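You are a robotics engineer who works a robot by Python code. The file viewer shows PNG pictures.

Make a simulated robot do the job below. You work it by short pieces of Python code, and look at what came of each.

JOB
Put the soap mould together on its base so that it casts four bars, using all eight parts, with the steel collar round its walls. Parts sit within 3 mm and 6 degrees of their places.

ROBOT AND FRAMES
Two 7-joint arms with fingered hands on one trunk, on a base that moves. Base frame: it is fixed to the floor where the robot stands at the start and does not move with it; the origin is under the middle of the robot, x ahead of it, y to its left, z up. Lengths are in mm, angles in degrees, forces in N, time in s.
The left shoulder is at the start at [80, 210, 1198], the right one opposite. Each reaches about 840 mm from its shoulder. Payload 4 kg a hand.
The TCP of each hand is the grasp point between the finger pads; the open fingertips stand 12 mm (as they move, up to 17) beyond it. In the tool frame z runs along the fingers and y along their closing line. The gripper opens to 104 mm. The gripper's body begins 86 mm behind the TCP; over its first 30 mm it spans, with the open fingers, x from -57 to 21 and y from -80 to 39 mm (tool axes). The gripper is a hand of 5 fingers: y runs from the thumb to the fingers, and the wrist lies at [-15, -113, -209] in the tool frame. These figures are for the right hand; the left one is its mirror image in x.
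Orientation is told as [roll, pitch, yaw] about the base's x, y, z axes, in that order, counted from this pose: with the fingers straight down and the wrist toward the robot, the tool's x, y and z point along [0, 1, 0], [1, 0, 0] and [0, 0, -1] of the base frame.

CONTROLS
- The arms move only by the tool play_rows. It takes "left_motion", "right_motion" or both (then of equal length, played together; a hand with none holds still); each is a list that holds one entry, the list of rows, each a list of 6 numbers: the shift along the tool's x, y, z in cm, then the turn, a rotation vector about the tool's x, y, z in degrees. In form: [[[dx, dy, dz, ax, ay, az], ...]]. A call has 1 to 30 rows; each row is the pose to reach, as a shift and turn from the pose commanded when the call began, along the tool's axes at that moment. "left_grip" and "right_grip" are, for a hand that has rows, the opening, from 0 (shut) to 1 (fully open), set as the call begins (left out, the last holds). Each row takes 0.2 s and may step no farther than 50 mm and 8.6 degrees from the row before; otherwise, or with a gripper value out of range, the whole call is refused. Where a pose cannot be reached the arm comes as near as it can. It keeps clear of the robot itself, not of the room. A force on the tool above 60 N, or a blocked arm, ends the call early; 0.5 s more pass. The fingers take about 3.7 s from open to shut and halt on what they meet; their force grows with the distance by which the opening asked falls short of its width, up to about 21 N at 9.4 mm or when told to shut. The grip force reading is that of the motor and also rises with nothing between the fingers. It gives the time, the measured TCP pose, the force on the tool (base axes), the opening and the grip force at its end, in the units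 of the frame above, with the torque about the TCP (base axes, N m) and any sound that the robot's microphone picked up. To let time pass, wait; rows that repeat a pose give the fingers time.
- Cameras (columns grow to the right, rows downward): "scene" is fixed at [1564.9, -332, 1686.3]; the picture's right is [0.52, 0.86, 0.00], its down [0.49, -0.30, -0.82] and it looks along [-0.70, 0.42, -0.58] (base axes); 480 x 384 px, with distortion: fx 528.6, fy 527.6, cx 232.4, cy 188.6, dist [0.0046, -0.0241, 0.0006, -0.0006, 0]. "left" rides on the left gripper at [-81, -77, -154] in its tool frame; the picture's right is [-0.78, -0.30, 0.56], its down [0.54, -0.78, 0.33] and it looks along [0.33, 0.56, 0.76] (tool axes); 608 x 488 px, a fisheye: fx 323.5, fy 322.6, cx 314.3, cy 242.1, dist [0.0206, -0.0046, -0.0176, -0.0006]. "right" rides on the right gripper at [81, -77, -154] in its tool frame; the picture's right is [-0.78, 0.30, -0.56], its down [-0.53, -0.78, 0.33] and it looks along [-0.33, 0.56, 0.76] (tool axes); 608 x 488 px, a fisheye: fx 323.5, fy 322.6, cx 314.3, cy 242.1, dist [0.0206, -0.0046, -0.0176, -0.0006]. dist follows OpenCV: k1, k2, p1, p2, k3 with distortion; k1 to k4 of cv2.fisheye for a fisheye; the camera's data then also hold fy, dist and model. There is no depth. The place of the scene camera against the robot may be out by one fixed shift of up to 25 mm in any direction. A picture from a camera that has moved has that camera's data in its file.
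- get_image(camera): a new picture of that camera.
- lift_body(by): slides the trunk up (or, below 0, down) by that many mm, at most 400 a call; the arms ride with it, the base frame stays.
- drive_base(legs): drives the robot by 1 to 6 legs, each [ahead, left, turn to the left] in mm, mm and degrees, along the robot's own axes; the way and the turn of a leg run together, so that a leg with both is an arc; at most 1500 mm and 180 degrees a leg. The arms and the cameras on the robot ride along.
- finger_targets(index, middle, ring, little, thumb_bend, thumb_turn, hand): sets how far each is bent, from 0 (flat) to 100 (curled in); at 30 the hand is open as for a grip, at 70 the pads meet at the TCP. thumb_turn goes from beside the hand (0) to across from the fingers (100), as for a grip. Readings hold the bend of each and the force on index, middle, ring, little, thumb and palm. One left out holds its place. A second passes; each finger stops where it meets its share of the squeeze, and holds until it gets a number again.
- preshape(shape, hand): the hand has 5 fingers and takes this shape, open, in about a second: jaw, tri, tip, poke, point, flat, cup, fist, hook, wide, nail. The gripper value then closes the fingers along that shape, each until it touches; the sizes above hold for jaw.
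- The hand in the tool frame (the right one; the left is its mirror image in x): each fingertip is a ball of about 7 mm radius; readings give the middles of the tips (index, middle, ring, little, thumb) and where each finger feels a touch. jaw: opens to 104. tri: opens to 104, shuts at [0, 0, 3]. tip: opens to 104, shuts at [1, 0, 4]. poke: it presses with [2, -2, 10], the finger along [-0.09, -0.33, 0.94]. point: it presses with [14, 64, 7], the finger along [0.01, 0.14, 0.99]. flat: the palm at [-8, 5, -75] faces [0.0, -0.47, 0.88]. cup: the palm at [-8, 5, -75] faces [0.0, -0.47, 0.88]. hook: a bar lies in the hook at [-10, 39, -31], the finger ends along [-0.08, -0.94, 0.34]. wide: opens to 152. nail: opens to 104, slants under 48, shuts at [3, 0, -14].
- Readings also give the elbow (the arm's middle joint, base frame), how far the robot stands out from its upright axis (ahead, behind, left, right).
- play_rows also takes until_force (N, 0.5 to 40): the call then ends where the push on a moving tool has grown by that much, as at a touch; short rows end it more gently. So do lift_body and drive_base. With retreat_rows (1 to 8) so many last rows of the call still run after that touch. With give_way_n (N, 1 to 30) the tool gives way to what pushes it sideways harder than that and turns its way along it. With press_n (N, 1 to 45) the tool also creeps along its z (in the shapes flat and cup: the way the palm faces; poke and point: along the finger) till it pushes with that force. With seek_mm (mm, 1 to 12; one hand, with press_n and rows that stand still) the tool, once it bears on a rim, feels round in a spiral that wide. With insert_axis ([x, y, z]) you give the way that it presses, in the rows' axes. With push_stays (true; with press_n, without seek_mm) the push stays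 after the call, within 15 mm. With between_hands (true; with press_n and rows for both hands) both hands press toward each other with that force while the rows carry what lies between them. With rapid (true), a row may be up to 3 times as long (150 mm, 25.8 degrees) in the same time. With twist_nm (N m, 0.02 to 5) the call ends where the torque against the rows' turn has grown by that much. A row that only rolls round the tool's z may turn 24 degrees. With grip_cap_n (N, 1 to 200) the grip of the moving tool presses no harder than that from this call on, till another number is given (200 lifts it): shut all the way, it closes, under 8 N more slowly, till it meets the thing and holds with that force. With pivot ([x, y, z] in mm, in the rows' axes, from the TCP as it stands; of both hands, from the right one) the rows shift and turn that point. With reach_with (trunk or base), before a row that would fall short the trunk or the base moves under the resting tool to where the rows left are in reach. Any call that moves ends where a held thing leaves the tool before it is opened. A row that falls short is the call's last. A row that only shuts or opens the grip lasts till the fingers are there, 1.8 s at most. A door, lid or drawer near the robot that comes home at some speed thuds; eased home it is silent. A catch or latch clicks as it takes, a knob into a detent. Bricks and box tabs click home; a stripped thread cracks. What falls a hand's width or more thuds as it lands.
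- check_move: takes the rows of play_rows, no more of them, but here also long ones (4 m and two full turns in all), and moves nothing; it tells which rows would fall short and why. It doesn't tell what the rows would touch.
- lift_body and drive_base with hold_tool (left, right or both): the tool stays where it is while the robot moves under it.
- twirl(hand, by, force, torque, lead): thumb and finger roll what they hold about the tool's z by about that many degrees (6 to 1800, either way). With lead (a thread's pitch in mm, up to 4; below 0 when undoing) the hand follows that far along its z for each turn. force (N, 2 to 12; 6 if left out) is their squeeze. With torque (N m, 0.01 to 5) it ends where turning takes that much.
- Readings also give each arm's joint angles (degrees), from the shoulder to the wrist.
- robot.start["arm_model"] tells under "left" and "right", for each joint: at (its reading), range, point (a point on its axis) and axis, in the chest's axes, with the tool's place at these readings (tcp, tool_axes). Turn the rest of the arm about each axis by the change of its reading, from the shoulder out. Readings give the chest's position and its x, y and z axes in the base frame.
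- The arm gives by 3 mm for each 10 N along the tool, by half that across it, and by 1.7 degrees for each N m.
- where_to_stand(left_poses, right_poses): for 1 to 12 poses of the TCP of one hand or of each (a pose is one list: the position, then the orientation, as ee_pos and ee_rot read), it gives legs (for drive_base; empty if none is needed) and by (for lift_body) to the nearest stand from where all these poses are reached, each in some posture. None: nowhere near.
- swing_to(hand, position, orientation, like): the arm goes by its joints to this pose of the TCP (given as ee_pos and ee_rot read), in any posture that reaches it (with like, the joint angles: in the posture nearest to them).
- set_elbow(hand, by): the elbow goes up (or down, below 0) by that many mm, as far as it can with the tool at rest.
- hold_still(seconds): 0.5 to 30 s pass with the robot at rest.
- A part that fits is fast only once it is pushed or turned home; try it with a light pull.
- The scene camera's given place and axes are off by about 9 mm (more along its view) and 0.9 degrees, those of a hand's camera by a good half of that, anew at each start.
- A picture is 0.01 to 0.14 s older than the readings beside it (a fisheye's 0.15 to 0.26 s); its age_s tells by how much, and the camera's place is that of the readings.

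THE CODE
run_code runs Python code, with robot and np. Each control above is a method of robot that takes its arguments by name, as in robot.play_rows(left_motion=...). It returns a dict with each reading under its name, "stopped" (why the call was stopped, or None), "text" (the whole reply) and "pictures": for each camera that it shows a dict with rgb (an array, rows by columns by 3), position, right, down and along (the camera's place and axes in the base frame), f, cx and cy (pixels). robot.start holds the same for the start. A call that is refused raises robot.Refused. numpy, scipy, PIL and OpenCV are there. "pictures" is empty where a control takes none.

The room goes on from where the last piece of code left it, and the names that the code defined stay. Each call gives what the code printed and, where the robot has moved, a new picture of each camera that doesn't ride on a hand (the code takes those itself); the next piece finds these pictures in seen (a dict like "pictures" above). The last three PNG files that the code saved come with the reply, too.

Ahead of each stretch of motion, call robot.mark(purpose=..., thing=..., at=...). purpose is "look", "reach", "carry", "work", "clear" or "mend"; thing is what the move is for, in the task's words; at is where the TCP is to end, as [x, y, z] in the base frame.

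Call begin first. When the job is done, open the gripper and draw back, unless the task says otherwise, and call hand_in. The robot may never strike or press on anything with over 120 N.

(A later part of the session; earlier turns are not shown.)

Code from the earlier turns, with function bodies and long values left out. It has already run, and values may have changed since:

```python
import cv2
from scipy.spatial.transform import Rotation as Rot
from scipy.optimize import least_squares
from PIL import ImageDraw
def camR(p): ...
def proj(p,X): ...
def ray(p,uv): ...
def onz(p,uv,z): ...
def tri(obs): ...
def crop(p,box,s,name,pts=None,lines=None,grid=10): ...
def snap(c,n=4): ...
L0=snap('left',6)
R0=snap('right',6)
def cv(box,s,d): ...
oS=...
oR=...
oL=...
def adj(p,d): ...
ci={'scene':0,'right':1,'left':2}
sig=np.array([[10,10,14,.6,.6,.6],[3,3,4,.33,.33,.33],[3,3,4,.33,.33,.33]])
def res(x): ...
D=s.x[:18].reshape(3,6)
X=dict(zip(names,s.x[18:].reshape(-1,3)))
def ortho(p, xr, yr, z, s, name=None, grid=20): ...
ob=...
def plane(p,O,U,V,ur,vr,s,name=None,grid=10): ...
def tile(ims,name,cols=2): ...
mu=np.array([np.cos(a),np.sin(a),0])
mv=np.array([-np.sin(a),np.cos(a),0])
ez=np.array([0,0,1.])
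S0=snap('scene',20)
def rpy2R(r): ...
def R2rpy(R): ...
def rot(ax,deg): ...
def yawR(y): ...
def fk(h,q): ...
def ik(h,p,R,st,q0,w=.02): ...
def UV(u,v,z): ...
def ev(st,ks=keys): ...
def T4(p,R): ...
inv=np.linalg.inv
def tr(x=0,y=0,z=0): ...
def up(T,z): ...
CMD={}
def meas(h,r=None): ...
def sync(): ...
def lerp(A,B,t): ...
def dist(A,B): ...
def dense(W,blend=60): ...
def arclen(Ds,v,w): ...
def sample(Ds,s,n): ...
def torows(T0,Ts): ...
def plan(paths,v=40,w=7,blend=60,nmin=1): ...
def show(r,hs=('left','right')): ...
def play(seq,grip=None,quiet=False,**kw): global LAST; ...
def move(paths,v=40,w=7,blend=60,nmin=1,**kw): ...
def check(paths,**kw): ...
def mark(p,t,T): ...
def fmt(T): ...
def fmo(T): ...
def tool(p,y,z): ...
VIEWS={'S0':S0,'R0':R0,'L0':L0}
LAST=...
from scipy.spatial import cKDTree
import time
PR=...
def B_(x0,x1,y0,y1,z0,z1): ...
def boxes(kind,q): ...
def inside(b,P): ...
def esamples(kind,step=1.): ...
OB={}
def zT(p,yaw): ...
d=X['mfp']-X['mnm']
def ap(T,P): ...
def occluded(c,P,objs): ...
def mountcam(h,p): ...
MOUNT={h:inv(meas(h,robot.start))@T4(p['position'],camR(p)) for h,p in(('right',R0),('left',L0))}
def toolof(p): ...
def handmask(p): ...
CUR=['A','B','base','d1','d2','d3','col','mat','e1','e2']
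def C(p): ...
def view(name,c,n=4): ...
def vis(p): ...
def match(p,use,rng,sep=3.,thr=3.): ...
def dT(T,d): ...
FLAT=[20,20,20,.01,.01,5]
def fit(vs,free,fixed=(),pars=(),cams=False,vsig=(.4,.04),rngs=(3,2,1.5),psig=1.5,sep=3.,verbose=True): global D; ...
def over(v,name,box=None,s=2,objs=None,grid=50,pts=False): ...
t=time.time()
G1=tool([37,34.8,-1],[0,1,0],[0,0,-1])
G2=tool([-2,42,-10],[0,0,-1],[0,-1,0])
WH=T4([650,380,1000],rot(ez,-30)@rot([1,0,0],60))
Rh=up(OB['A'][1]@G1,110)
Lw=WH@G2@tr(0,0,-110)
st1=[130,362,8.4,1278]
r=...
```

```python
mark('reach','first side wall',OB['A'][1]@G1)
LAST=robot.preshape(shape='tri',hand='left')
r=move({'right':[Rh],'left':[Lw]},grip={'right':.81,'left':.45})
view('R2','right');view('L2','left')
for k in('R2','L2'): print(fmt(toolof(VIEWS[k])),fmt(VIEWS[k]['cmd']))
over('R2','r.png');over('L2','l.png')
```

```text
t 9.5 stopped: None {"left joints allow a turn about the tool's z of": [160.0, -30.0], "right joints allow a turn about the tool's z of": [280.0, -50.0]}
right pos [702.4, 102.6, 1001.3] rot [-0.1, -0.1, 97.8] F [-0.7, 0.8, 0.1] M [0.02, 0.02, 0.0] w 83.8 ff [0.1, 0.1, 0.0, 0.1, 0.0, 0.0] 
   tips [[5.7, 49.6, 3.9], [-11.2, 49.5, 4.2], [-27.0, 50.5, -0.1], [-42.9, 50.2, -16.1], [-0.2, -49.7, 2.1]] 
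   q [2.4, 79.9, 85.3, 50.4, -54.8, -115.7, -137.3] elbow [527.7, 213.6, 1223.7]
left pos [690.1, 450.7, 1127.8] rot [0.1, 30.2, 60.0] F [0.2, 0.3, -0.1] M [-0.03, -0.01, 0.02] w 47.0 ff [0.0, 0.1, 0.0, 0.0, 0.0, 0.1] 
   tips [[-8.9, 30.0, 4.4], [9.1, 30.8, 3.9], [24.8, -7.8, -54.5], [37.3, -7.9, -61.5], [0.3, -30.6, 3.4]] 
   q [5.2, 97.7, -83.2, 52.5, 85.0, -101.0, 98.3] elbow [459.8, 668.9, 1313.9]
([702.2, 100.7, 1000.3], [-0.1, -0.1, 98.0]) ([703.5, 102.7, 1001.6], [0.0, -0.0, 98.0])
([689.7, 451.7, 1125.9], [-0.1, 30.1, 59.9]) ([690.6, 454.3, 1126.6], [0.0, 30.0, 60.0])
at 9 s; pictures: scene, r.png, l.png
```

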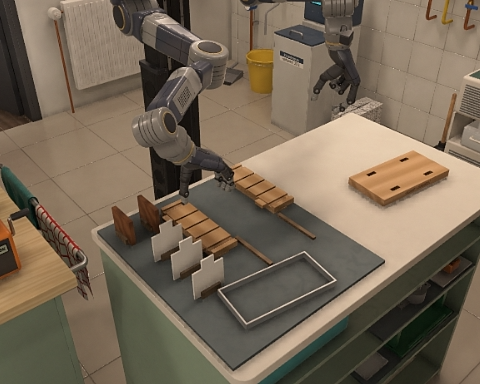

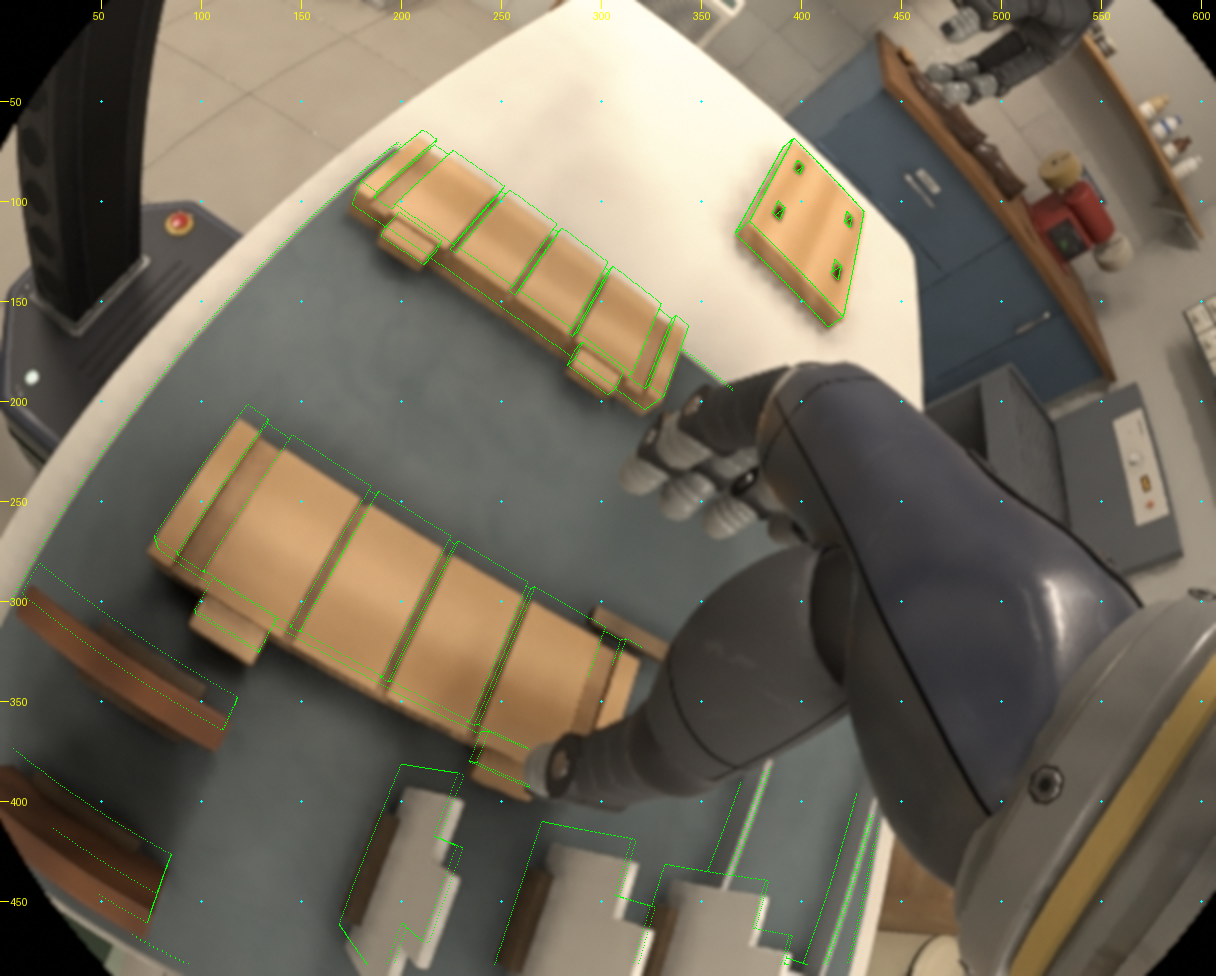

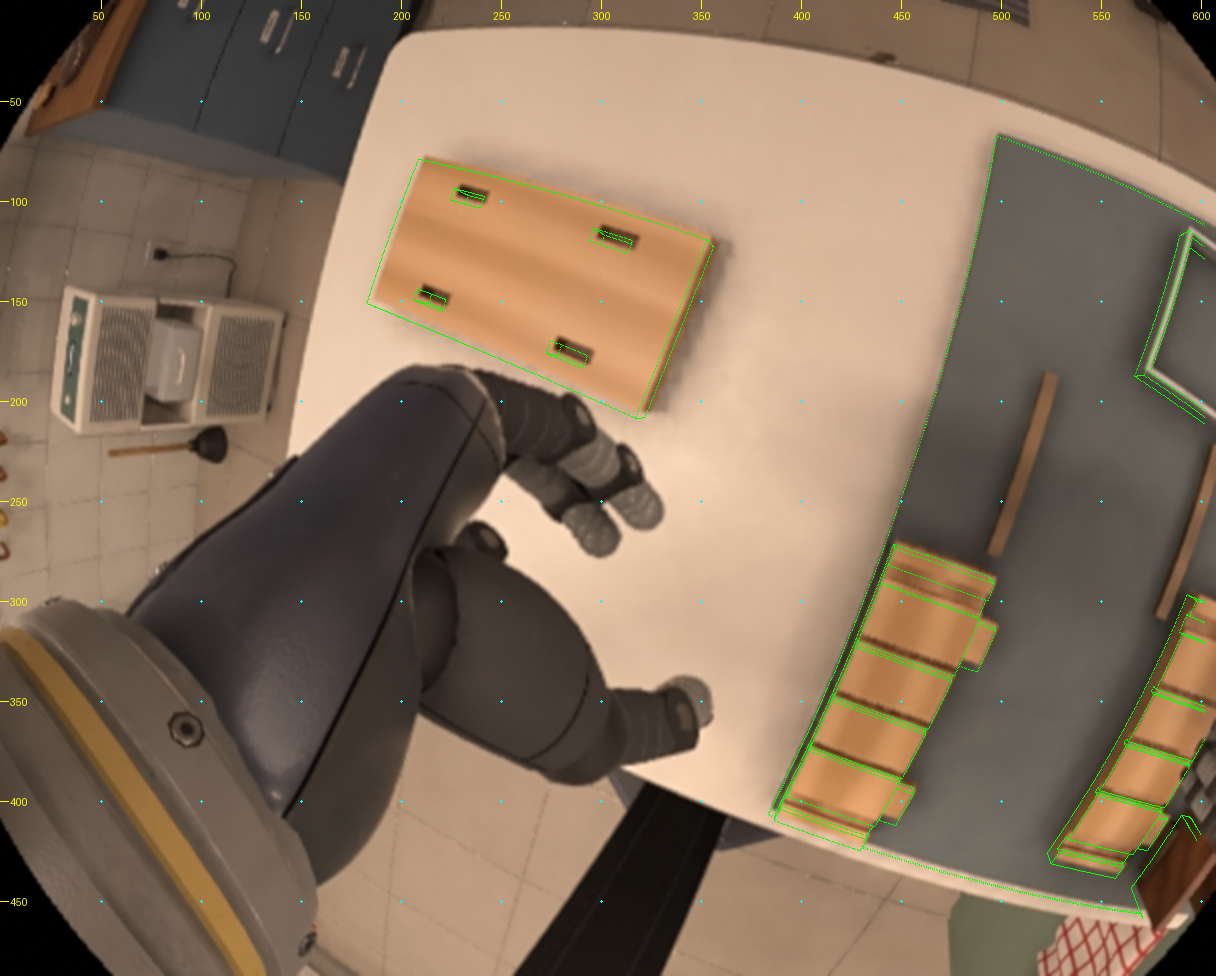

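```python
OD={0:np.zeros(3),1:np.zeros(3)};STAND=1
for k,p in VIEWS.items(): p['st']=0 if k in('R0','L0') else 1
def C(p):
    q=adj(p,D[ci[p['cam']]]+p.get('d',0))
    if p['cam']!='scene':
        o=OD[p['st']];Rz=rot(ez,o[2]);c=np.array([700,400,0.]);q['position']=Rz@(q['position']-c)+c+[o[0],o[1],0]
        for k in('right','down','along'): q[k]=Rz@q[k]
    return q
def view(name,c,n=4):
    p=snap(c,n);p['objs']=list(CUR);p['d']=np.zeros(6);p['st']=STAND
    if c!='scene': p['tips']=LAST[c+'_fingertips'];p['meas']=meas(c);p['cmd']=CMD[c].copy()
    VIEWS[name]=p;return p
PT={'S0':dict(oS,**{'b'+k.strip('_'):v for k,v in ob.items()}),'R0':oR,'L0':oL,
'R2':cv((0,0),2,dict(Anp=(238,419),Anm=(147,550),Afp=(640,661),Bnp=(418,137),Bfp=(686,331),bnp=(794,139),bfp=(864,213),bnm=(746,222),bfm=(843,315),d1sp=(461,801),d1tp=(457,876),d2sp=(635,863),d2tp=(651,927),d3sp=(768,900))),
'L2':cv((0,0),2,dict(bfp=(425,156),bfm=(713,237),bnm=(640,412),bnp=(373,298),Bfp=(897,543),Bfm=(995,577),Bnp=(783,811),bh1=(574,351),bh2=(434,297),bh3=(618,237),bh4=(472,194),cB=(1148,368),cC=(1192,229),mfp=(997,133))),
'R1':cv((0,0),2,dict(bfp=(120,224),bfm=(319,400),bnm=(216,519),bnp=(11,315),Bfp=(418,674),Bfm=(499,715),Bnp=(305,939),bh1=(174,442),bh2=(68,340),bh3=(247,367),bh4=(143,274),cB=(616,578),cC=(660,497),mfp=(539,406),mnp=(293,944),d1tm=(815,876),d2tm=(832,799))),
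'L1':cv((0,0),2,dict(bfp=(772,353),bfm=(986,230),bnm=(1058,322),bnp=(822,454),bh1=(989,334),bh2=(868,402),bh3=(944,271),bh4=(831,336),cB=(1162,105),cC=(1103,57),mfp=(1018,106)))}
names=sorted({k for o in PT.values() for k in o if sum(k in oo for oo in PT.values())>1})
X0={k:tri([(C(VIEWS[v]),o[k]) for v,o in PT.items() if k in o])[0] for k in names}
groups=[['cB','cC','cD'],[k for k in names if k[0]=='d' and k[2]=='t'],[k for k in names if k[0]=='d' and k[2]=='s'],[k for k in names if k[0] in 'AB'],['mfp','mnm','mnp'],[k for k in names if k[0]=='b']]
hv=[v for v in PT if v!='S0']
def res(x):
    global D
    D=x[:18].reshape(3,6).copy();OD[0]=x[18:21].copy();k=21
    r=[(D/sig).ravel(),OD[0]/[4,4,.3]]
    for v in hv: VIEWS[v]['d']=x[k:k+6].copy();r.append(x[k:k+6]/([.6]*3+[.07]*3));k+=6
    X=dict(zip(names,x[k:].reshape(-1,3)))
    for v,o in PT.items():
        ks=[k for k in o if k in X];r.append(((proj(C(VIEWS[v]),[X[k] for k in ks])-np.array([o[k] for k in ks]))/.4).ravel())
    for g in groups:
        z=np.array([X[k][2] for k in g]); r.append((z-z.mean())/.3)
    return np.concatenate(r)
s=least_squares(res,np.r_[np.zeros(21+6*len(hv)),np.ravel([X0[k] for k in names])],loss='soft_l1',f_scale=2);res(s.x)
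sd=np.sqrt(np.diag(inv(s.jac.T@s.jac)));X=dict(zip(names,s.x[21+6*len(hv):].reshape(-1,3)))
print(D.round(2),sd[:18].reshape(3,6).round(2),OD[0].round(2),sd[18:21].round(2),np.std(s.fun),sep='\n')
for v in hv: print(v,VIEWS[v]['d'].round(2))
for k in names: print(k,X[k].round(1))
view('S2','scene',8);crop(VIEWS['S2'],(120,100,260,230),9,'s.png')
```

```text
[[  0.68  12.2  -14.24   0.45  -0.46   0.31]
 [  4.81   2.28   2.24   0.33   0.03   0.22]
 [ -2.08  -2.26  -0.03  -0.39  -0.14   0.14]]
[[3.06 3.5  3.48 0.14 0.14 0.1 ]
 [1.45 1.14 2.05 0.11 0.09 0.12]
 [1.63 1.34 2.18 0.12 0.1  0.13]]
[ 2.52  1.64 -0.09]
[1.5  1.3  0.09]
0.8573313306438992
R0 [-0.08 -0.07  0.03  0.04  0.01 -0.01]
L0 [0.13 0.02 0.11 0.01 0.04 0.02]
R2 [-0.15  0.08  0.33 -0.05  0.02  0.16]
L2 [-0.3  -0.05 -0.08 -0.02 -0.07 -0.  ]
R1 [ 0.4   0.08 -0.31  0.02 -0.02 -0.12]
L1 [ 0.08 -0.05 -0.03 -0.    0.02 -0.01]
Afm [786.5  77.2 887.6]
Afp [776.9 146.2 887.8]
Anm [568.8  46.2 887.7]
Anp [558.9 115.1 887.4]
Bfm [717.3 291.7 887.7]
Bfp [706.9 360.4 887.6]
Bnm [500.4 258.9 887.6]
Bnp [491.  327.8 887.3]
bfm [831.7 555.3 881.7]
bfp [820.5 813.8 881.5]
bh1 [722.5 614.2 881.7]
bh2 [715.8 746.7 881.7]
bh3 [809.  618.1 881.7]
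bh4 [802.8 750.7 881.6]
bnm [702.5 550.2 881.5]
bnp [691.2 808.6 881.6]
cB [884.8 257.8 882.1]
cC [992.  258.4 881.9]
cD [994.6  33.5 881.9]
d1sm [723.7 -41.2 940.5]
d1sp [712.5  36.6 940.5]
d1tm [719.2 -17.5 962.8]
d1tp [715.1  13.2 962.7]
d2sm [797.8 -29.3 940.5]
d2sp [786.   47.8 940.5]
d2tm [793.3  -6.2 962.7]
d2tp [788.2  25.3 962.6]
d3sm [872.5 -18.  940.5]
d3sp [860.9  58.8 940.5]
d3tm [867.5   5.5 962.8]
d3tp [863.3  35.8 962.6]
mfp [990.2 408.3 864.5]
mnm [ 545.6 -114.8  864.4]
mnp [477.5 329.  864.4]
at 9 s; pictures: s.png
```

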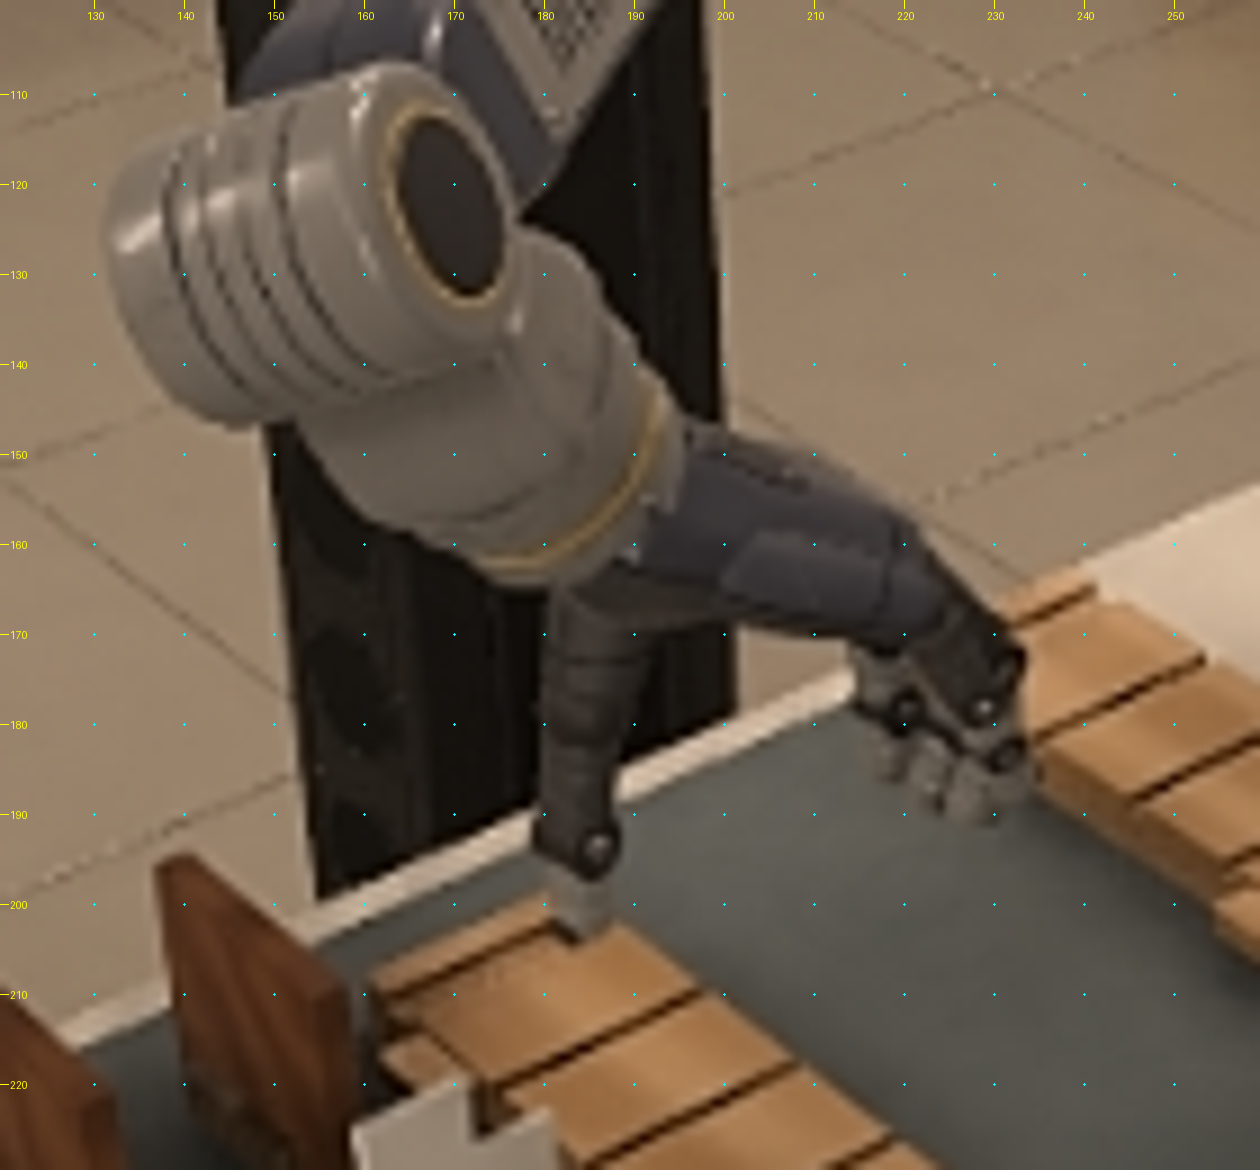

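```python
def hd(a,b): return np.degrees(np.arctan2(*(b-a)[1::-1]))
zm=865.5
OB['A'][1]=zT((X['Anm']+X['Afm'])/2,8.1);OB['B'][1]=zT((X['Bnm']+X['Bfm'])/2,8.55);OB['base'][1]=zT(np.mean([X['bh%d'%i] for i in(1,2,3,4)],0),2.55)
for k in('d1','d2','d3'): c=(X[k+'sm']+X[k+'sp'])/2;OB[k][1]=zT([c[0],c[1],zm],8.4)
c=(X['cB']+X['cD'])/2;OB['col'][1]=zT([c[0],c[1],zm+1],.5);OB['mat'][1]=zT((X['mfp']+X['mnm'])/2,8.5)
for k,a_,b_ in(('e1',(783,918),(693,1172)),('e2',(993,1016),(927,1264))):
    c=np.mean([onz(C(R0),(u/4-.5,v/4+9.5),939) for u,v in(a_,b_)],0);OB[k]=['end',zT([c[0],c[1],869],98.4)]
PR.update(Lh=110,H=70,T1=20,T2=15,gp=42.3,ep=92,tp=66,mp=66,mq=43.4,mt=11,bL=130,bW=65,eH=70,eW=78,eT=12,dW=78.5,dH=75,dT=3,dw=31,cL=114.5,cW=55.5,cT=4,cH=15.5,t0=3,t1=13)
CUR.remove('mat')
for p in VIEWS.values(): p['objs']=list(CUR)
VIEWS['L2']['polys']=[[(575,340),(608,340),(608,420),(575,420)]]
vs=['S0','R0','L0','R1','L1','R2','L2']
fit(vs,{o:FLAT for o in CUR},pars=list(PR),rngs=(2,1.5),vsig=None)
over('R2','r.png',(0,50,450,488),3)
def tipdraw(v,h,T,tips,box,s):
    p=VIEWS[v];im=crop(p,box,s,'t.png',grid=10);dr=ImageDraw.Draw(im);q=C(p)
    for c in ap(T,np.array(tips)):
        w=c-q['position'];w/=np.linalg.norm(w);a=np.cross(w,[.1,.2,1]);a/=np.linalg.norm(a);b=np.cross(w,a)
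        for u in (proj(q,[c+7*(a*np.cos(t)+b*np.sin(t)) for t in np.linspace(0,6.28,50)])+.5-box[:2])*s: dr.ellipse([u[0]-1,u[1]-1,u[0]+1,u[1]+1],fill=(0,255,0))
    return im
V=VIEWS
ims=[tipdraw('R2','right',toolof(V['R2']),V['R2']['tips'],(300,200,390,280),6),tipdraw('R2','right',toolof(V['R2']),V['R2']['tips'],(240,350,330,430),6),tipdraw('R2','left',toolof(V['L2']),V['L2']['tips'],(445,0,535,80),6),
tipdraw('L2','left',toolof(V['L2']),V['L2']['tips'],(260,210,350,290),6),tipdraw('L2','left',toolof(V['L2']),V['L2']['tips'],(290,320,380,400),6),tipdraw('S2','right',toolof(V['R2']),V['R2']['tips'],(175,160,242,220),8),
tipdraw('S2','left',toolof(V['L2']),V['L2']['tips'],(300,65,367,125),8),tipdraw('S0','right',toolof(V['R0']),V['R0']['tips'],(65,100,132,160),8),tipdraw('S0','left',toolof(V['L0']),V['L0']['tips'],(220,15,287,75),8)]
tile(ims,'t.png',3)
```

```text
n {'S0': 450, 'R0': 646, 'L0': 594, 'R1': 461, 'L1': 293, 'R2': 1169, 'L2': 565} med 0.17
A ([678.1, 61.2, 888.4], [0.0, 0.0, 8.2]) sd [0.08 0.07 0.15 0.01 0.01 0.05]
B ([609.1, 274.8, 888.3], [-0.0, 0.0, 8.56]) sd [0.09 0.11 0.14 0.01 0.01 0.08]
base ([762.6, 682.2, 881.6], [-0.0, 0.0, 2.57]) sd [0.09 0.15 0.16 0.01 0.01 0.06]
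d1 ([719.8, -1.9, 857.8], [-0.0, -0.0, 8.51]) sd [0.34 0.18 0.81 0.01 0.01 0.25]
d2 ([794.2, 9.4, 860.5], [-0.0, 0.0, 8.86]) sd [0.5  0.18 0.75 0.01 0.01 0.62]
d3 ([866.8, 20.7, 862.9], [0.0, 0.0, 9.18]) sd [0.73 0.19 0.93 0.01 0.01 0.91]
col ([940.1, 145.5, 867.8], [0.0, 0.0, 0.42]) sd [0.21 0.22 0.49 0.01 0.01 0.16]
e1 ([597.6, 4.2, 871.5], [0.0, -0.0, 98.75]) sd [0.22 0.07 0.61 0.01 0.01 0.15]
e2 ([608.5, -64.9, 871.5], [-0.0, 0.0, 98.5]) sd [0.23 0.15 0.73 0.01 0.01 0.25]
Lh=109.88(0.09), H=70.02(0.10), T1=19.81(0.25), T2=14.69(0.35), Hs=45.00(1.50), gd=5.03(0.42), gp=42.96(0.09), gw=4.67(0.18), ep=91.69(0.11), ew=13.04(0.22), tp=65.83(0.17), tw=30.03(0.31), tl=14.87(0.18), t0=3.34(0.27), t1=12.22(0.37), bL=129.92(0.13), bW=64.87(0.09), bT=20.57(0.29), mp=66.05(0.94), mq=42.97(0.23), mw=30.97(1.38), mt=9.81(0.45), eW=78.06(0.36), eH=68.22(0.63), eT=11.56(0.10), dW=79.10(0.29), dH=76.52(0.54), dT=4.24(0.12), dw=32.19(0.54), dh=21.32(0.32), cL=114.46(0.32), cW=55.60(0.40), cT=3.61(0.79), cH=15.50(1.50), mU=259.46(1.50), mV=223.39(1.50), mT=1.71(1.50)
at 9 s; pictures: r.png, t.png
```

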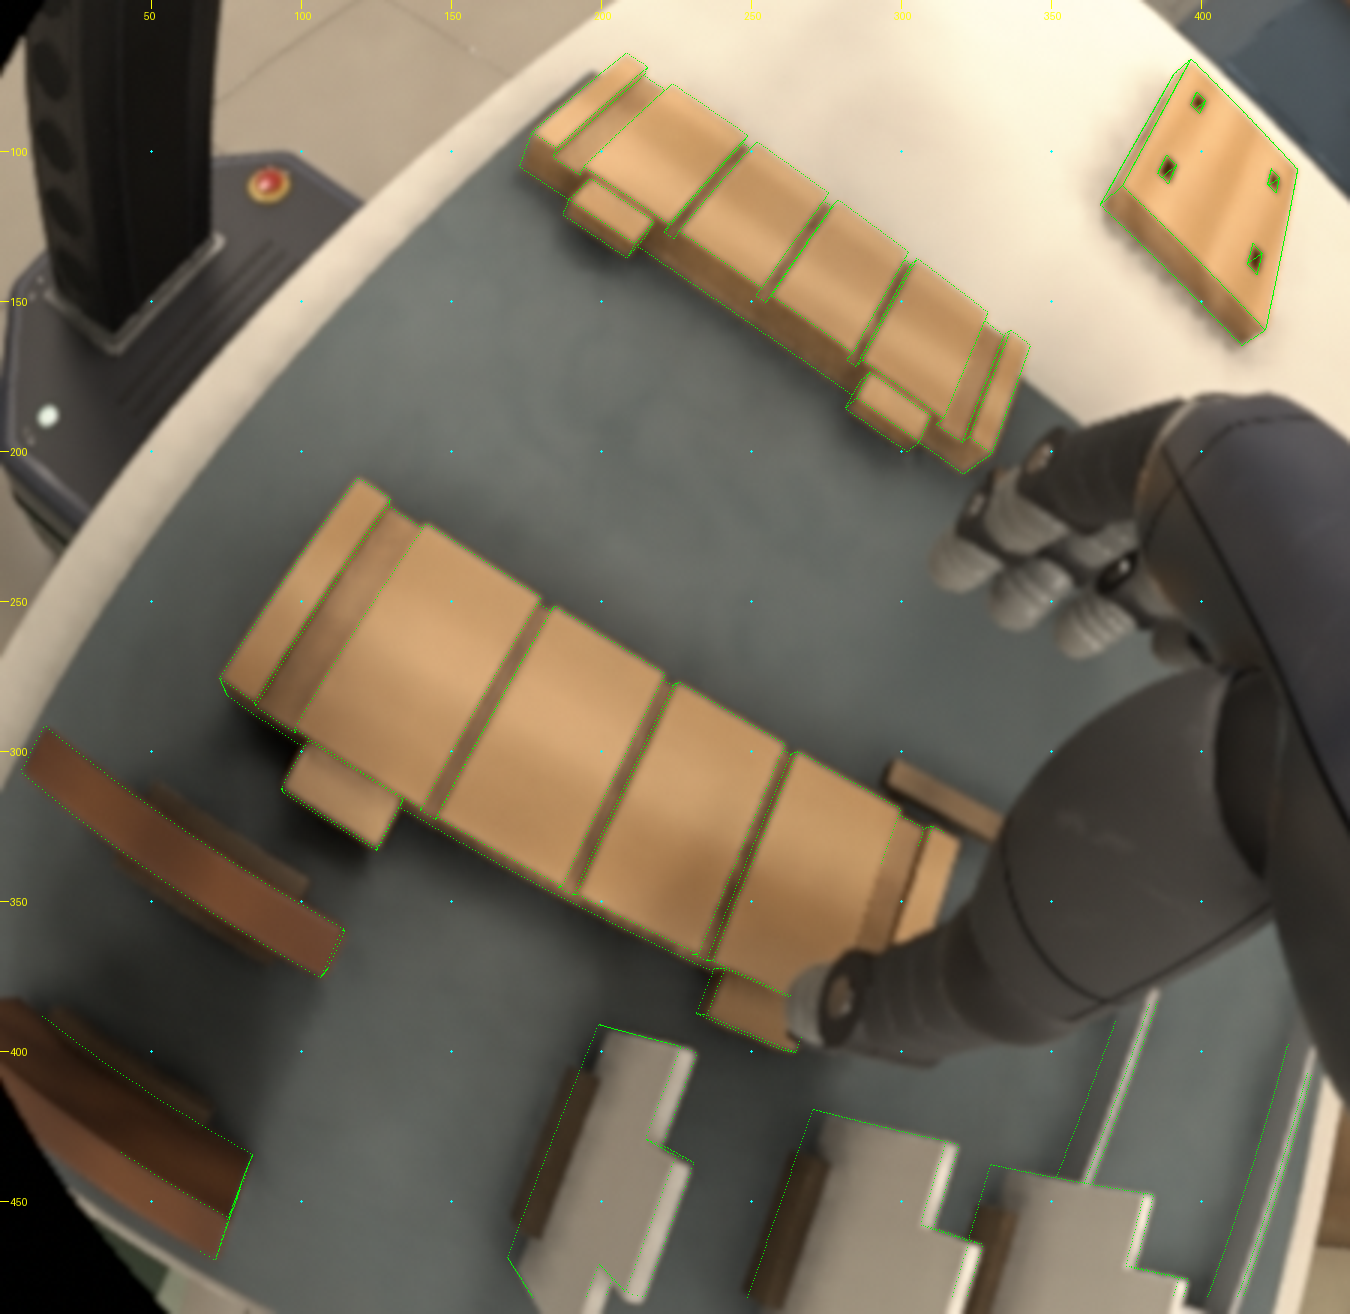

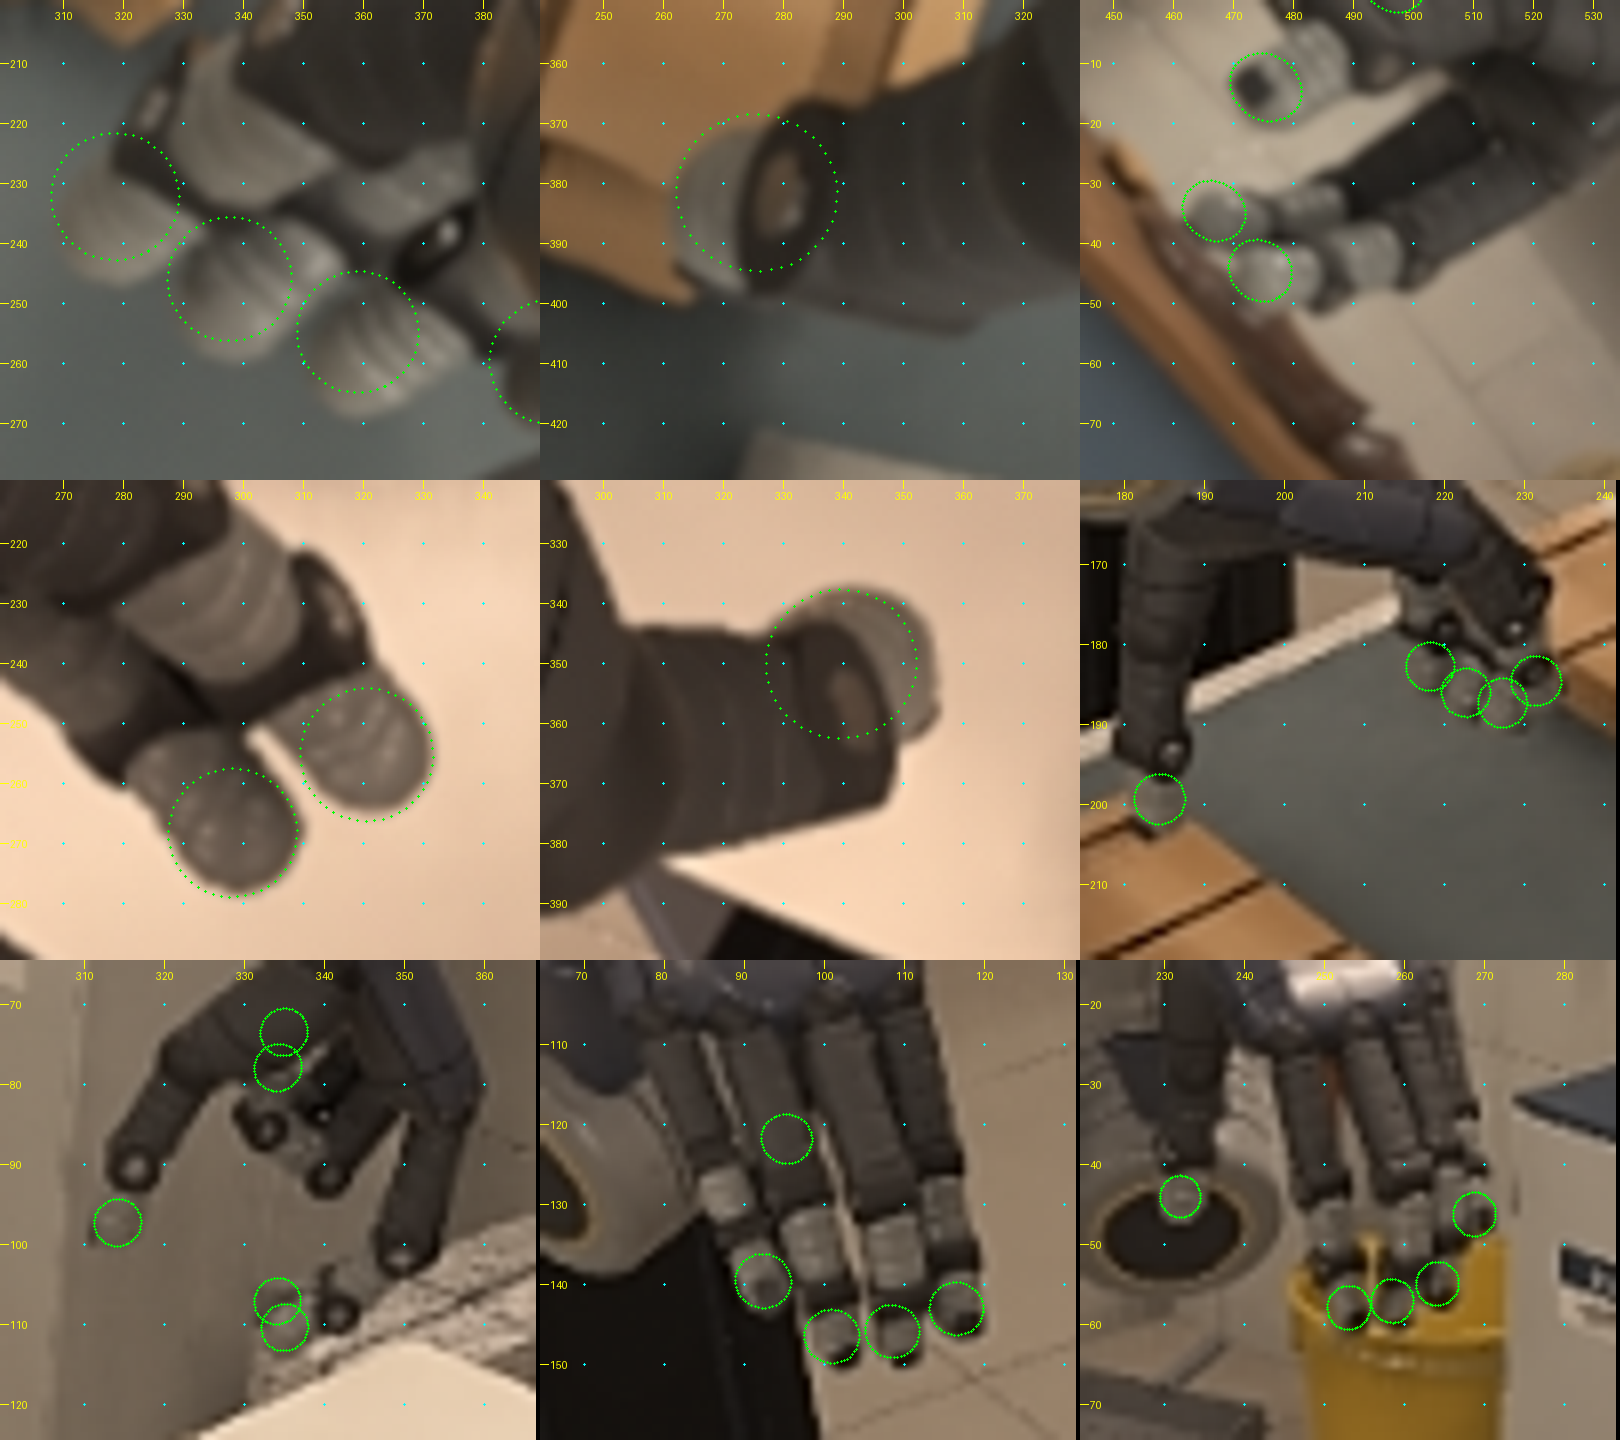

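```python
TIPOBS=[('R2','R2',0,(318.5,236.3),1),('R2','R2',1,(338.3,249.3),1),('R2','R2',2,(359.5,258.3),1),('R2','R2',4,(274.5,384),2),('L2','L2',0,(320.3,253.5),1),('L2','L2',1,(299,267.7),1),('L2','L2',4,(341.5,349),2),('R2','L2',0,(467.8,36.5),1),('R2','L2',1,(475.5,46.3),1),('S2','R2',4,(184.2,199.7),.6),('S0','R0',1,(108.3,146.2),.6),('S0','R0',2,(101,146.8),.6),('S0','L0',4,(232,43.7),.6)]
def extra():
    return np.concatenate([(proj(C(VIEWS[v]),ap(toolof(VIEWS[w]),np.array(VIEWS[w]['tips'][i])))[0]-uv)/s for v,w,i,uv,s in TIPOBS])
def fit(vs,free,fixed=(),pars=(),cams=False,ods=(),vsig=(.5,.05),rngs=(3,2,1.5),psig=1.5,sep=3.,verbose=True):
    global D
    use=list(free)+list(fixed);fo=list(free);pars=list(pars);P0={k:PR[k] for k in pars};T0={o:OB[o][1].copy() for o in fo}
    vv=[v for v in vs if VIEWS[v]['cam']!='scene'] if vsig else []
    x=np.r_[np.zeros(6*len(fo)+len(pars)),np.ravel([VIEWS[v]['d'] for v in vv]),np.ravel([OD[o] for o in ods]),D.ravel() if cams else []]
    sg=np.r_[np.ravel([free[o] for o in fo]),[psig]*len(pars),np.ravel([[vsig[0]]*3+[vsig[1]]*3 for v in vv]),[3,3,.2]*len(ods),sig.ravel() if cams else []]
    def setx(x):
        global D
        k=0
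        for o in fo: OB[o][1]=dT(T0[o],x[k:k+6]);k+=6
        for a in pars: PR[a]=P0[a]+x[k];k+=1
        for v in vv: VIEWS[v]['d']=x[k:k+6].copy();k+=6
        for o in ods: OD[o]=x[k:k+3].copy();k+=3
        if cams: D=x[k:].reshape(3,6).copy()
    for rng in rngs:
        M={v:match(VIEWS[v],use,rng,sep) for v in vs}
        def raw(x):
            setx(x);bx={k:boxes(k,PR) for k in {OB[o][0] for o in use}};r=[]
            for v in vs:
                q=C(VIEWS[v])
                for o,I,F,uv,n,w in M[v]:
                    b=bx[OB[o][0]];r.append(((proj(q,ap(OB[o][1],b[I,0]+F*(b[I,1]-b[I,0])))-uv)*n).sum(1))
            if cams: r.append(extra())
            return np.concatenate(r)
        w0=np.concatenate([m[5] for v in vs for m in M[v]]);ne=len(w0);r0=raw(x);J=np.stack([(raw(x+np.eye(len(x))[i]*1e-3)-r0)/1e-3 for i in range(len(x))],1);dx=np.zeros(len(x))
        for it in range(15):
            r=r0+J@dx;sc=max(.35,rng/2*.75**it);w=np.ones(len(r));w[:ne]=w0/(1+(r[:ne]/sc)**2)/.8**2
            Hs=J.T@(J*w[:,None])+np.diag(1/sg**2);dx=-np.linalg.solve(Hs,J.T@(w*r0)+x/sg**2)
        x=x+dx;r=raw(x)
    sd=np.sqrt(np.diag(inv(Hs)))
    for v in vs: VIEWS[v]['M']=M[v]
    if verbose:
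        k=0;print('n',{v:sum(len(m[1]) for m in M[v]) for v in vs},'med',np.median(np.abs(r)).round(2))
        for o in fo: print(o,fmo(OB[o][1]),'sd',sd[k:k+6].round(2));k+=6
        if pars: print(', '.join(f'{a}={PR[a]:.2f}({sd[k+i]:.2f})' for i,a in enumerate(pars)))
        for v in vv: print(v,VIEWS[v]['d'].round(2))
        for o in ods: print('OD',o,OD[o].round(2))
        if cams: print(D.round(2),'\n',sd[-18:].reshape(3,6).round(2),'\ntips',r[ne:].round(1))
PR.update(dH=70,dT=4,dh=22,eH=70)
for k in('d1','d2','d3'): c=(X[k+'sm']+X[k+'sp'])/2;OB[k][1]=zT([c[0],c[1],870],8.5)
for k in('e1','e2'): OB[k][1][2,3]=869.7
pars=[k for k in PR if k not in('mU','mV','mT')]
fr={o:([20,20,20,1,1,5] if o[0] in 'deAB' else FLAT) for o in CUR}
fit(vs,fr,pars=pars,rngs=(1.5,1.2,1.2),cams=True,ods=[0],sep=2.5)
over('R2','r.png',(0,180,400,488),4)
```

```text
n {'S0': 523, 'R0': 733, 'L0': 652, 'R1': 626, 'L1': 312, 'R2': 1365, 'L2': 687} med 0.11
A ([677.1, 62.2, 888.6], [-0.09, -0.08, 8.21]) sd [0.37 0.38 0.52 0.2  0.1  0.08]
B ([608.1, 275.9, 888.5], [-0.24, -0.05, 8.59]) sd [0.31 0.37 0.48 0.19 0.1  0.1 ]
base ([762.4, 682.7, 882.6], [-0.0, -0.0, 2.56]) sd [0.54 0.53 0.57 0.01 0.01 0.08]
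d1 ([719.1, -1.1, 871.9], [-0.03, -1.6, 8.77]) sd [0.5  0.51 0.88 0.39 0.23 0.23]
d2 ([793.1, 10.2, 871.7], [0.03, -0.97, 8.7]) sd [0.6  0.52 0.91 0.38 0.4  0.48]
d3 ([865.0, 21.5, 873.5], [0.12, -0.08, 9.5]) sd [0.59 0.57 0.68 0.38 0.54 0.76]
col ([938.8, 146.3, 869.1], [-0.0, -0.0, 0.51]) sd [0.46 0.5  0.56 0.01 0.01 0.14]
e1 ([596.7, 5.0, 872.1], [-0.17, 0.06, 98.79]) sd [0.53 0.52 0.8  0.29 0.38 0.17]
e2 ([607.4, -64.2, 871.9], [-0.11, -0.06, 98.59]) sd [0.56 0.56 0.91 0.31 0.42 0.29]
Lh=110.17(0.14), H=70.26(0.13), T1=19.73(0.24), T2=15.24(0.30), Hs=45.00(1.50), gd=5.03(0.32), gp=43.13(0.09), gw=4.80(0.17), ep=91.98(0.13), ew=13.14(0.20), tp=66.01(0.17), tw=30.08(0.30), tl=14.82(0.16), t0=3.32(0.27), t1=12.05(0.36), bL=129.84(0.21), bW=64.94(0.11), bT=20.44(0.27), mp=66.00(0.67), mq=42.92(0.19), mw=30.60(1.08), mt=9.74(0.36), eW=78.02(0.34), eH=68.15(0.63), eT=11.55(0.10), dW=79.28(0.32), dH=67.61(0.61), dT=4.14(0.11), dw=32.47(0.54), dh=21.80(0.30), cL=114.76(0.27), cW=56.02(0.20), cT=4.28(0.20), cH=14.40(0.40)
R0 [ 0.08 -0.07 -0.21  0.03 -0.    0.01]
L0 [ 0.08  0.    0.15 -0.01  0.03  0.01]
R1 [-0.19  0.43  0.05  0.01 -0.03 -0.06]
L1 [ 0.4   0.05  0.01 -0.    0.04  0.03]
R2 [ 0.22 -0.34  0.19 -0.03  0.04  0.05]
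L2 [-0.54 -0.08 -0.15  0.01 -0.07 -0.04]
OD 0 [ 0.72  1.26 -0.03]
[[ -2.37   8.43 -13.34   0.34  -0.31   0.27]
 [  3.89   0.87   1.91   0.28   0.09   0.27]
 [ -2.11  -0.77   0.5   -0.21  -0.2    0.12]] 
 [[2.37 2.43 1.6  0.11 0.1  0.06]
 [0.49 0.49 0.59 0.06 0.06 0.06]
 [0.61 0.61 0.71 0.07 0.06 0.06]] 
tips [  0.6  -1.4  -0.3  -0.7  -0.2  -1.    0.9   0.1   1.1   0.7  -0.   -0.3
  -0.5   0.1   7.1   9.6  -8.3 -10.2   0.4   0.5   0.3   0.5  -0.1   0.6
  -0.1   0.9]
at 9 s; pictures: r.png
```

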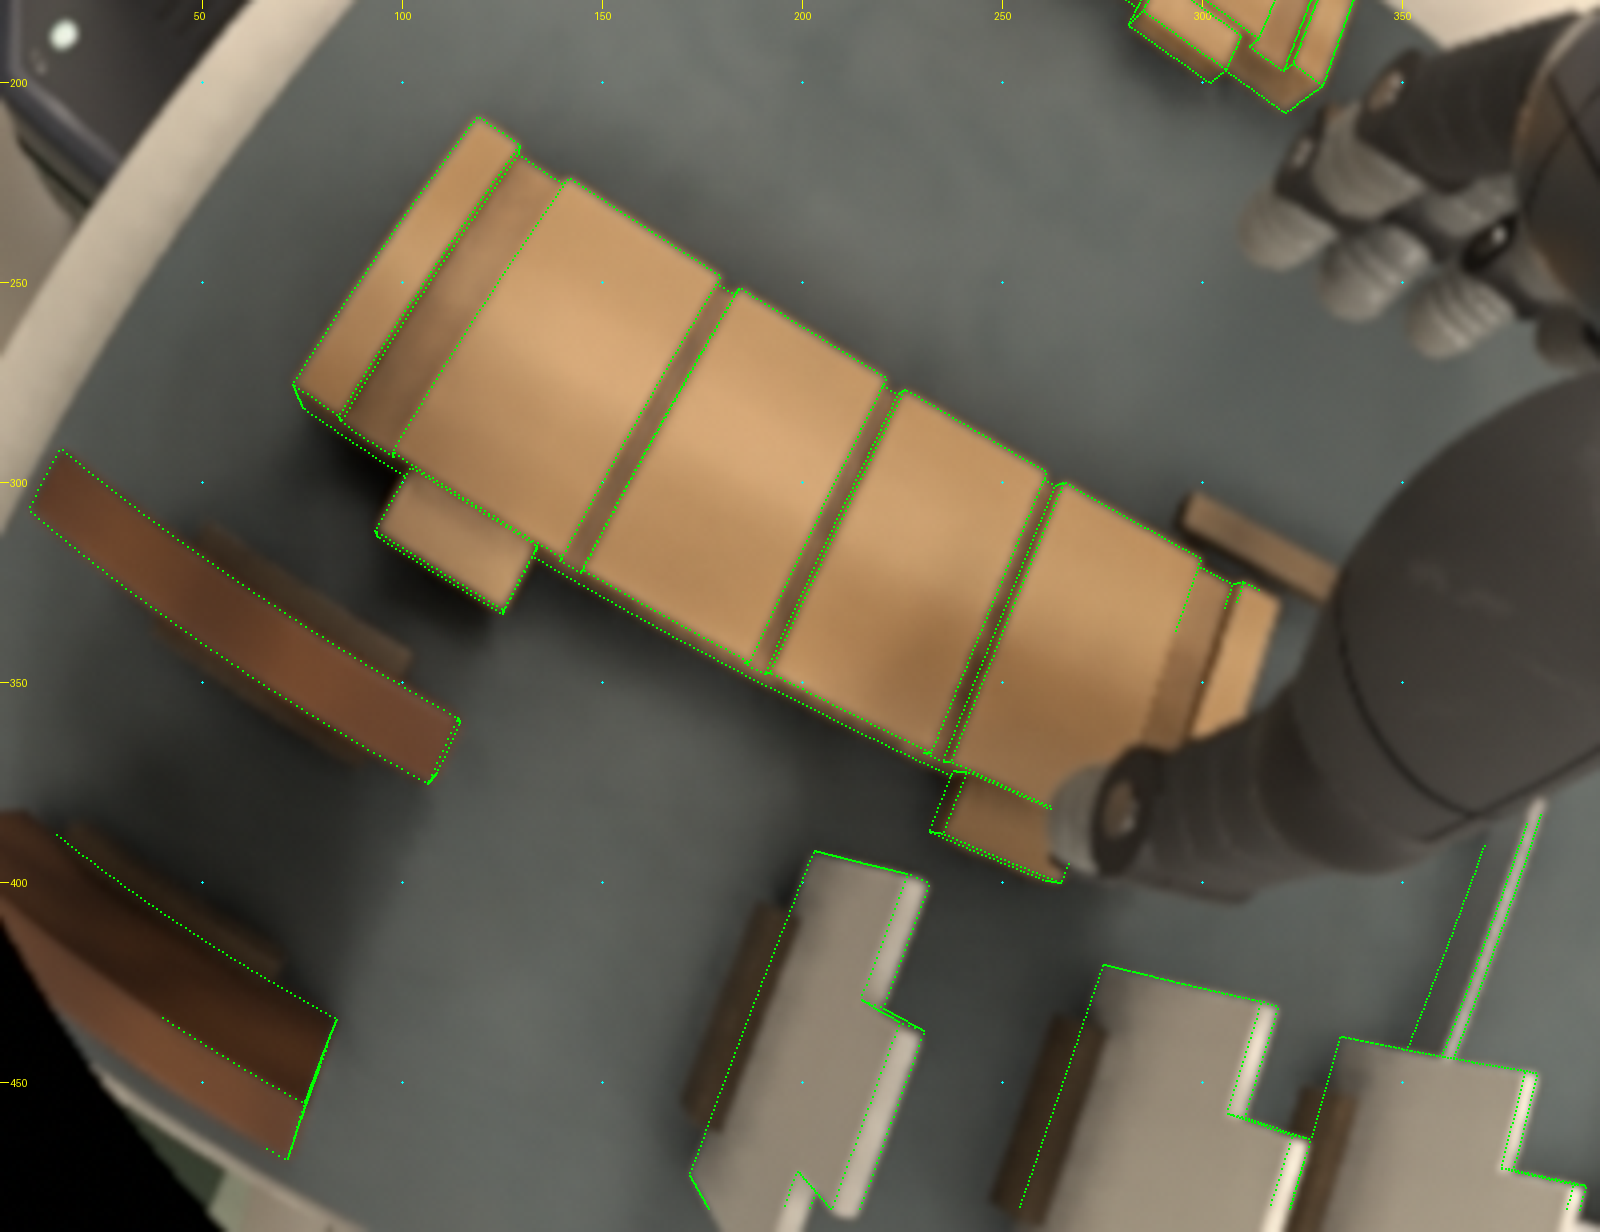

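```python
TIPOBS[7]=('R2','L2',1,(467.8,36.5),1);TIPOBS[8]=('R2','L2',0,(475.5,46.3),1)
PR.update(Lh=110,H=70,T1=20,T2=15,gd=5,gp=43,gw=4.8,ep=91.8,ew=13,tp=66,tw=30,tl=15,t0=3,t1=12,bL=130,bW=65,mp=66,mq=43,mw=31,mt=10,dT=4,dH=69,eH=70)
fit(vs,fr,pars=['dH','dh','dW','eH','eW','eT','bT','cL','cW','cH'],rngs=(1.5,1.2),cams=True,ods=[0],sep=2.5)
G1=tool([37,36,-4],[0,1,0],[0,0,-1]);Tg=OB['A'][1]@G1;print(fmt(Tg))
r=check({'right':[up(Tg,62),Tg]})
if 'every row' in r['text']:
    r=move({'right':[up(Tg,62)]},grip={'right':.775},v=25)
    view('R3','right');print(fmt(toolof(VIEWS['R3'])),fmt(CMD['right']));over('R3','r.png')
```

```text
n {'S0': 523, 'R0': 732, 'L0': 647, 'R1': 637, 'L1': 317, 'R2': 1365, 'L2': 685} med 0.12
A ([677.2, 62.4, 888.7], [-0.02, -0.09, 8.22]) sd [0.36 0.34 0.48 0.2  0.1  0.08]
B ([608.3, 275.8, 888.7], [-0.14, -0.07, 8.58]) sd [0.29 0.36 0.45 0.16 0.1  0.1 ]
base ([762.5, 682.6, 882.5], [-0.0, -0.0, 2.57]) sd [0.53 0.36 0.54 0.01 0.01 0.08]
d1 ([719.1, -0.8, 872.2], [-0.06, -1.76, 8.78]) sd [0.49 0.44 0.83 0.36 0.24 0.24]
d2 ([793.0, 10.5, 872.0], [0.05, -1.25, 8.79]) sd [0.59 0.46 0.9  0.3  0.39 0.45]
d3 ([864.9, 21.7, 873.6], [0.09, -0.25, 9.78]) sd [0.57 0.52 0.67 0.34 0.53 0.74]
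col ([938.7, 146.2, 869.3], [-0.0, -0.0, 0.45]) sd [0.41 0.48 0.52 0.01 0.01 0.14]
e1 ([596.8, 5.1, 872.5], [-0.02, 0.13, 98.81]) sd [0.54 0.49 0.78 0.29 0.42 0.17]
e2 ([607.7, -63.9, 872.2], [-0.15, 0.05, 98.7]) sd [0.54 0.49 0.89 0.3  0.4  0.29]
dH=67.91(0.60), dh=21.83(0.32), dW=79.18(0.29), eH=68.04(0.63), eW=77.80(0.34), eT=11.53(0.10), bT=20.27(0.26), cL=114.70(0.25), cW=55.96(0.17), cH=14.30(0.37)
R0 [-0.09 -0.04 -0.22  0.02 -0.01  0.01]
L0 [ 0.22 -0.08  0.27 -0.02  0.04  0.01]
R1 [-0.08  0.44 -0.09  0.02 -0.04 -0.06]
L1 [ 0.3   0.08 -0.04 -0.    0.03  0.03]
R2 [ 0.28 -0.37  0.34 -0.03  0.05  0.06]
L2 [-0.57 -0.01 -0.22  0.01 -0.07 -0.03]
OD 0 [ 1.19  1.43 -0.03]
[[ -3.23   8.31 -12.37   0.34  -0.27   0.29]
 [  3.86   0.85   2.13   0.28   0.1    0.26]
 [ -1.88  -0.7    0.5   -0.2   -0.2    0.11]] 
 [[2.34 2.41 1.28 0.11 0.1  0.06]
 [0.49 0.49 0.53 0.06 0.06 0.06]
 [0.58 0.6  0.65 0.07 0.06 0.06]] 
tips [ 0.5 -1.3 -0.3 -0.7 -0.2 -0.9  0.8  0.3  0.8  0.6 -0.3 -0.5 -0.7  0.
 -0.5 -0.5 -0.5 -0.3  0.4  0.6  0.1  0.6 -0.3  0.6 -0.3  0.7]
([708.6, 103.4, 884.7], [-0.1, 0.0, 98.2])
5 rows: every row is in reach
right fingertips at the last pose, as now bent (base frame): [[695.0, 150.0, 881.0], [712.0, 152.0, 881.0], [727.0, 156.0, 886.0], [743.0, 158.0, 902.0], [715.0, 53.0, 882.0]]
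t 10.7 stopped: None {"right joints allow a turn about the tool's z of": [130.0, -60.0]}
right pos [709.0, 101.3, 948.1] rot [-0.1, -0.2, 97.8] F [0.6, 0.3, 0.3] M [-0.01, 0.03, 0.03] w 80.9 ff [0.0, 0.0, 0.0, 0.0, 0.0, 0.0] 
   tips [[6.1, 47.6, 4.2], [-11.6, 47.5, 4.2], [-27.2, 48.1, -0.7], [-43.2, 49.5, -15.3], [0.5, -49.1, 2.7]] 
   q [4.6, 75.2, 87.8, 44.7, -53.2, -109.0, -137.2] elbow [524.8, 204.1, 1201.0]
([706.7, 103.0, 947.4], [-0.1, -0.1, 98.0]) ([708.6, 103.4, 946.7], [-0.1, 0.0, 98.2])
at 11 s; pictures: scene, r.png
```

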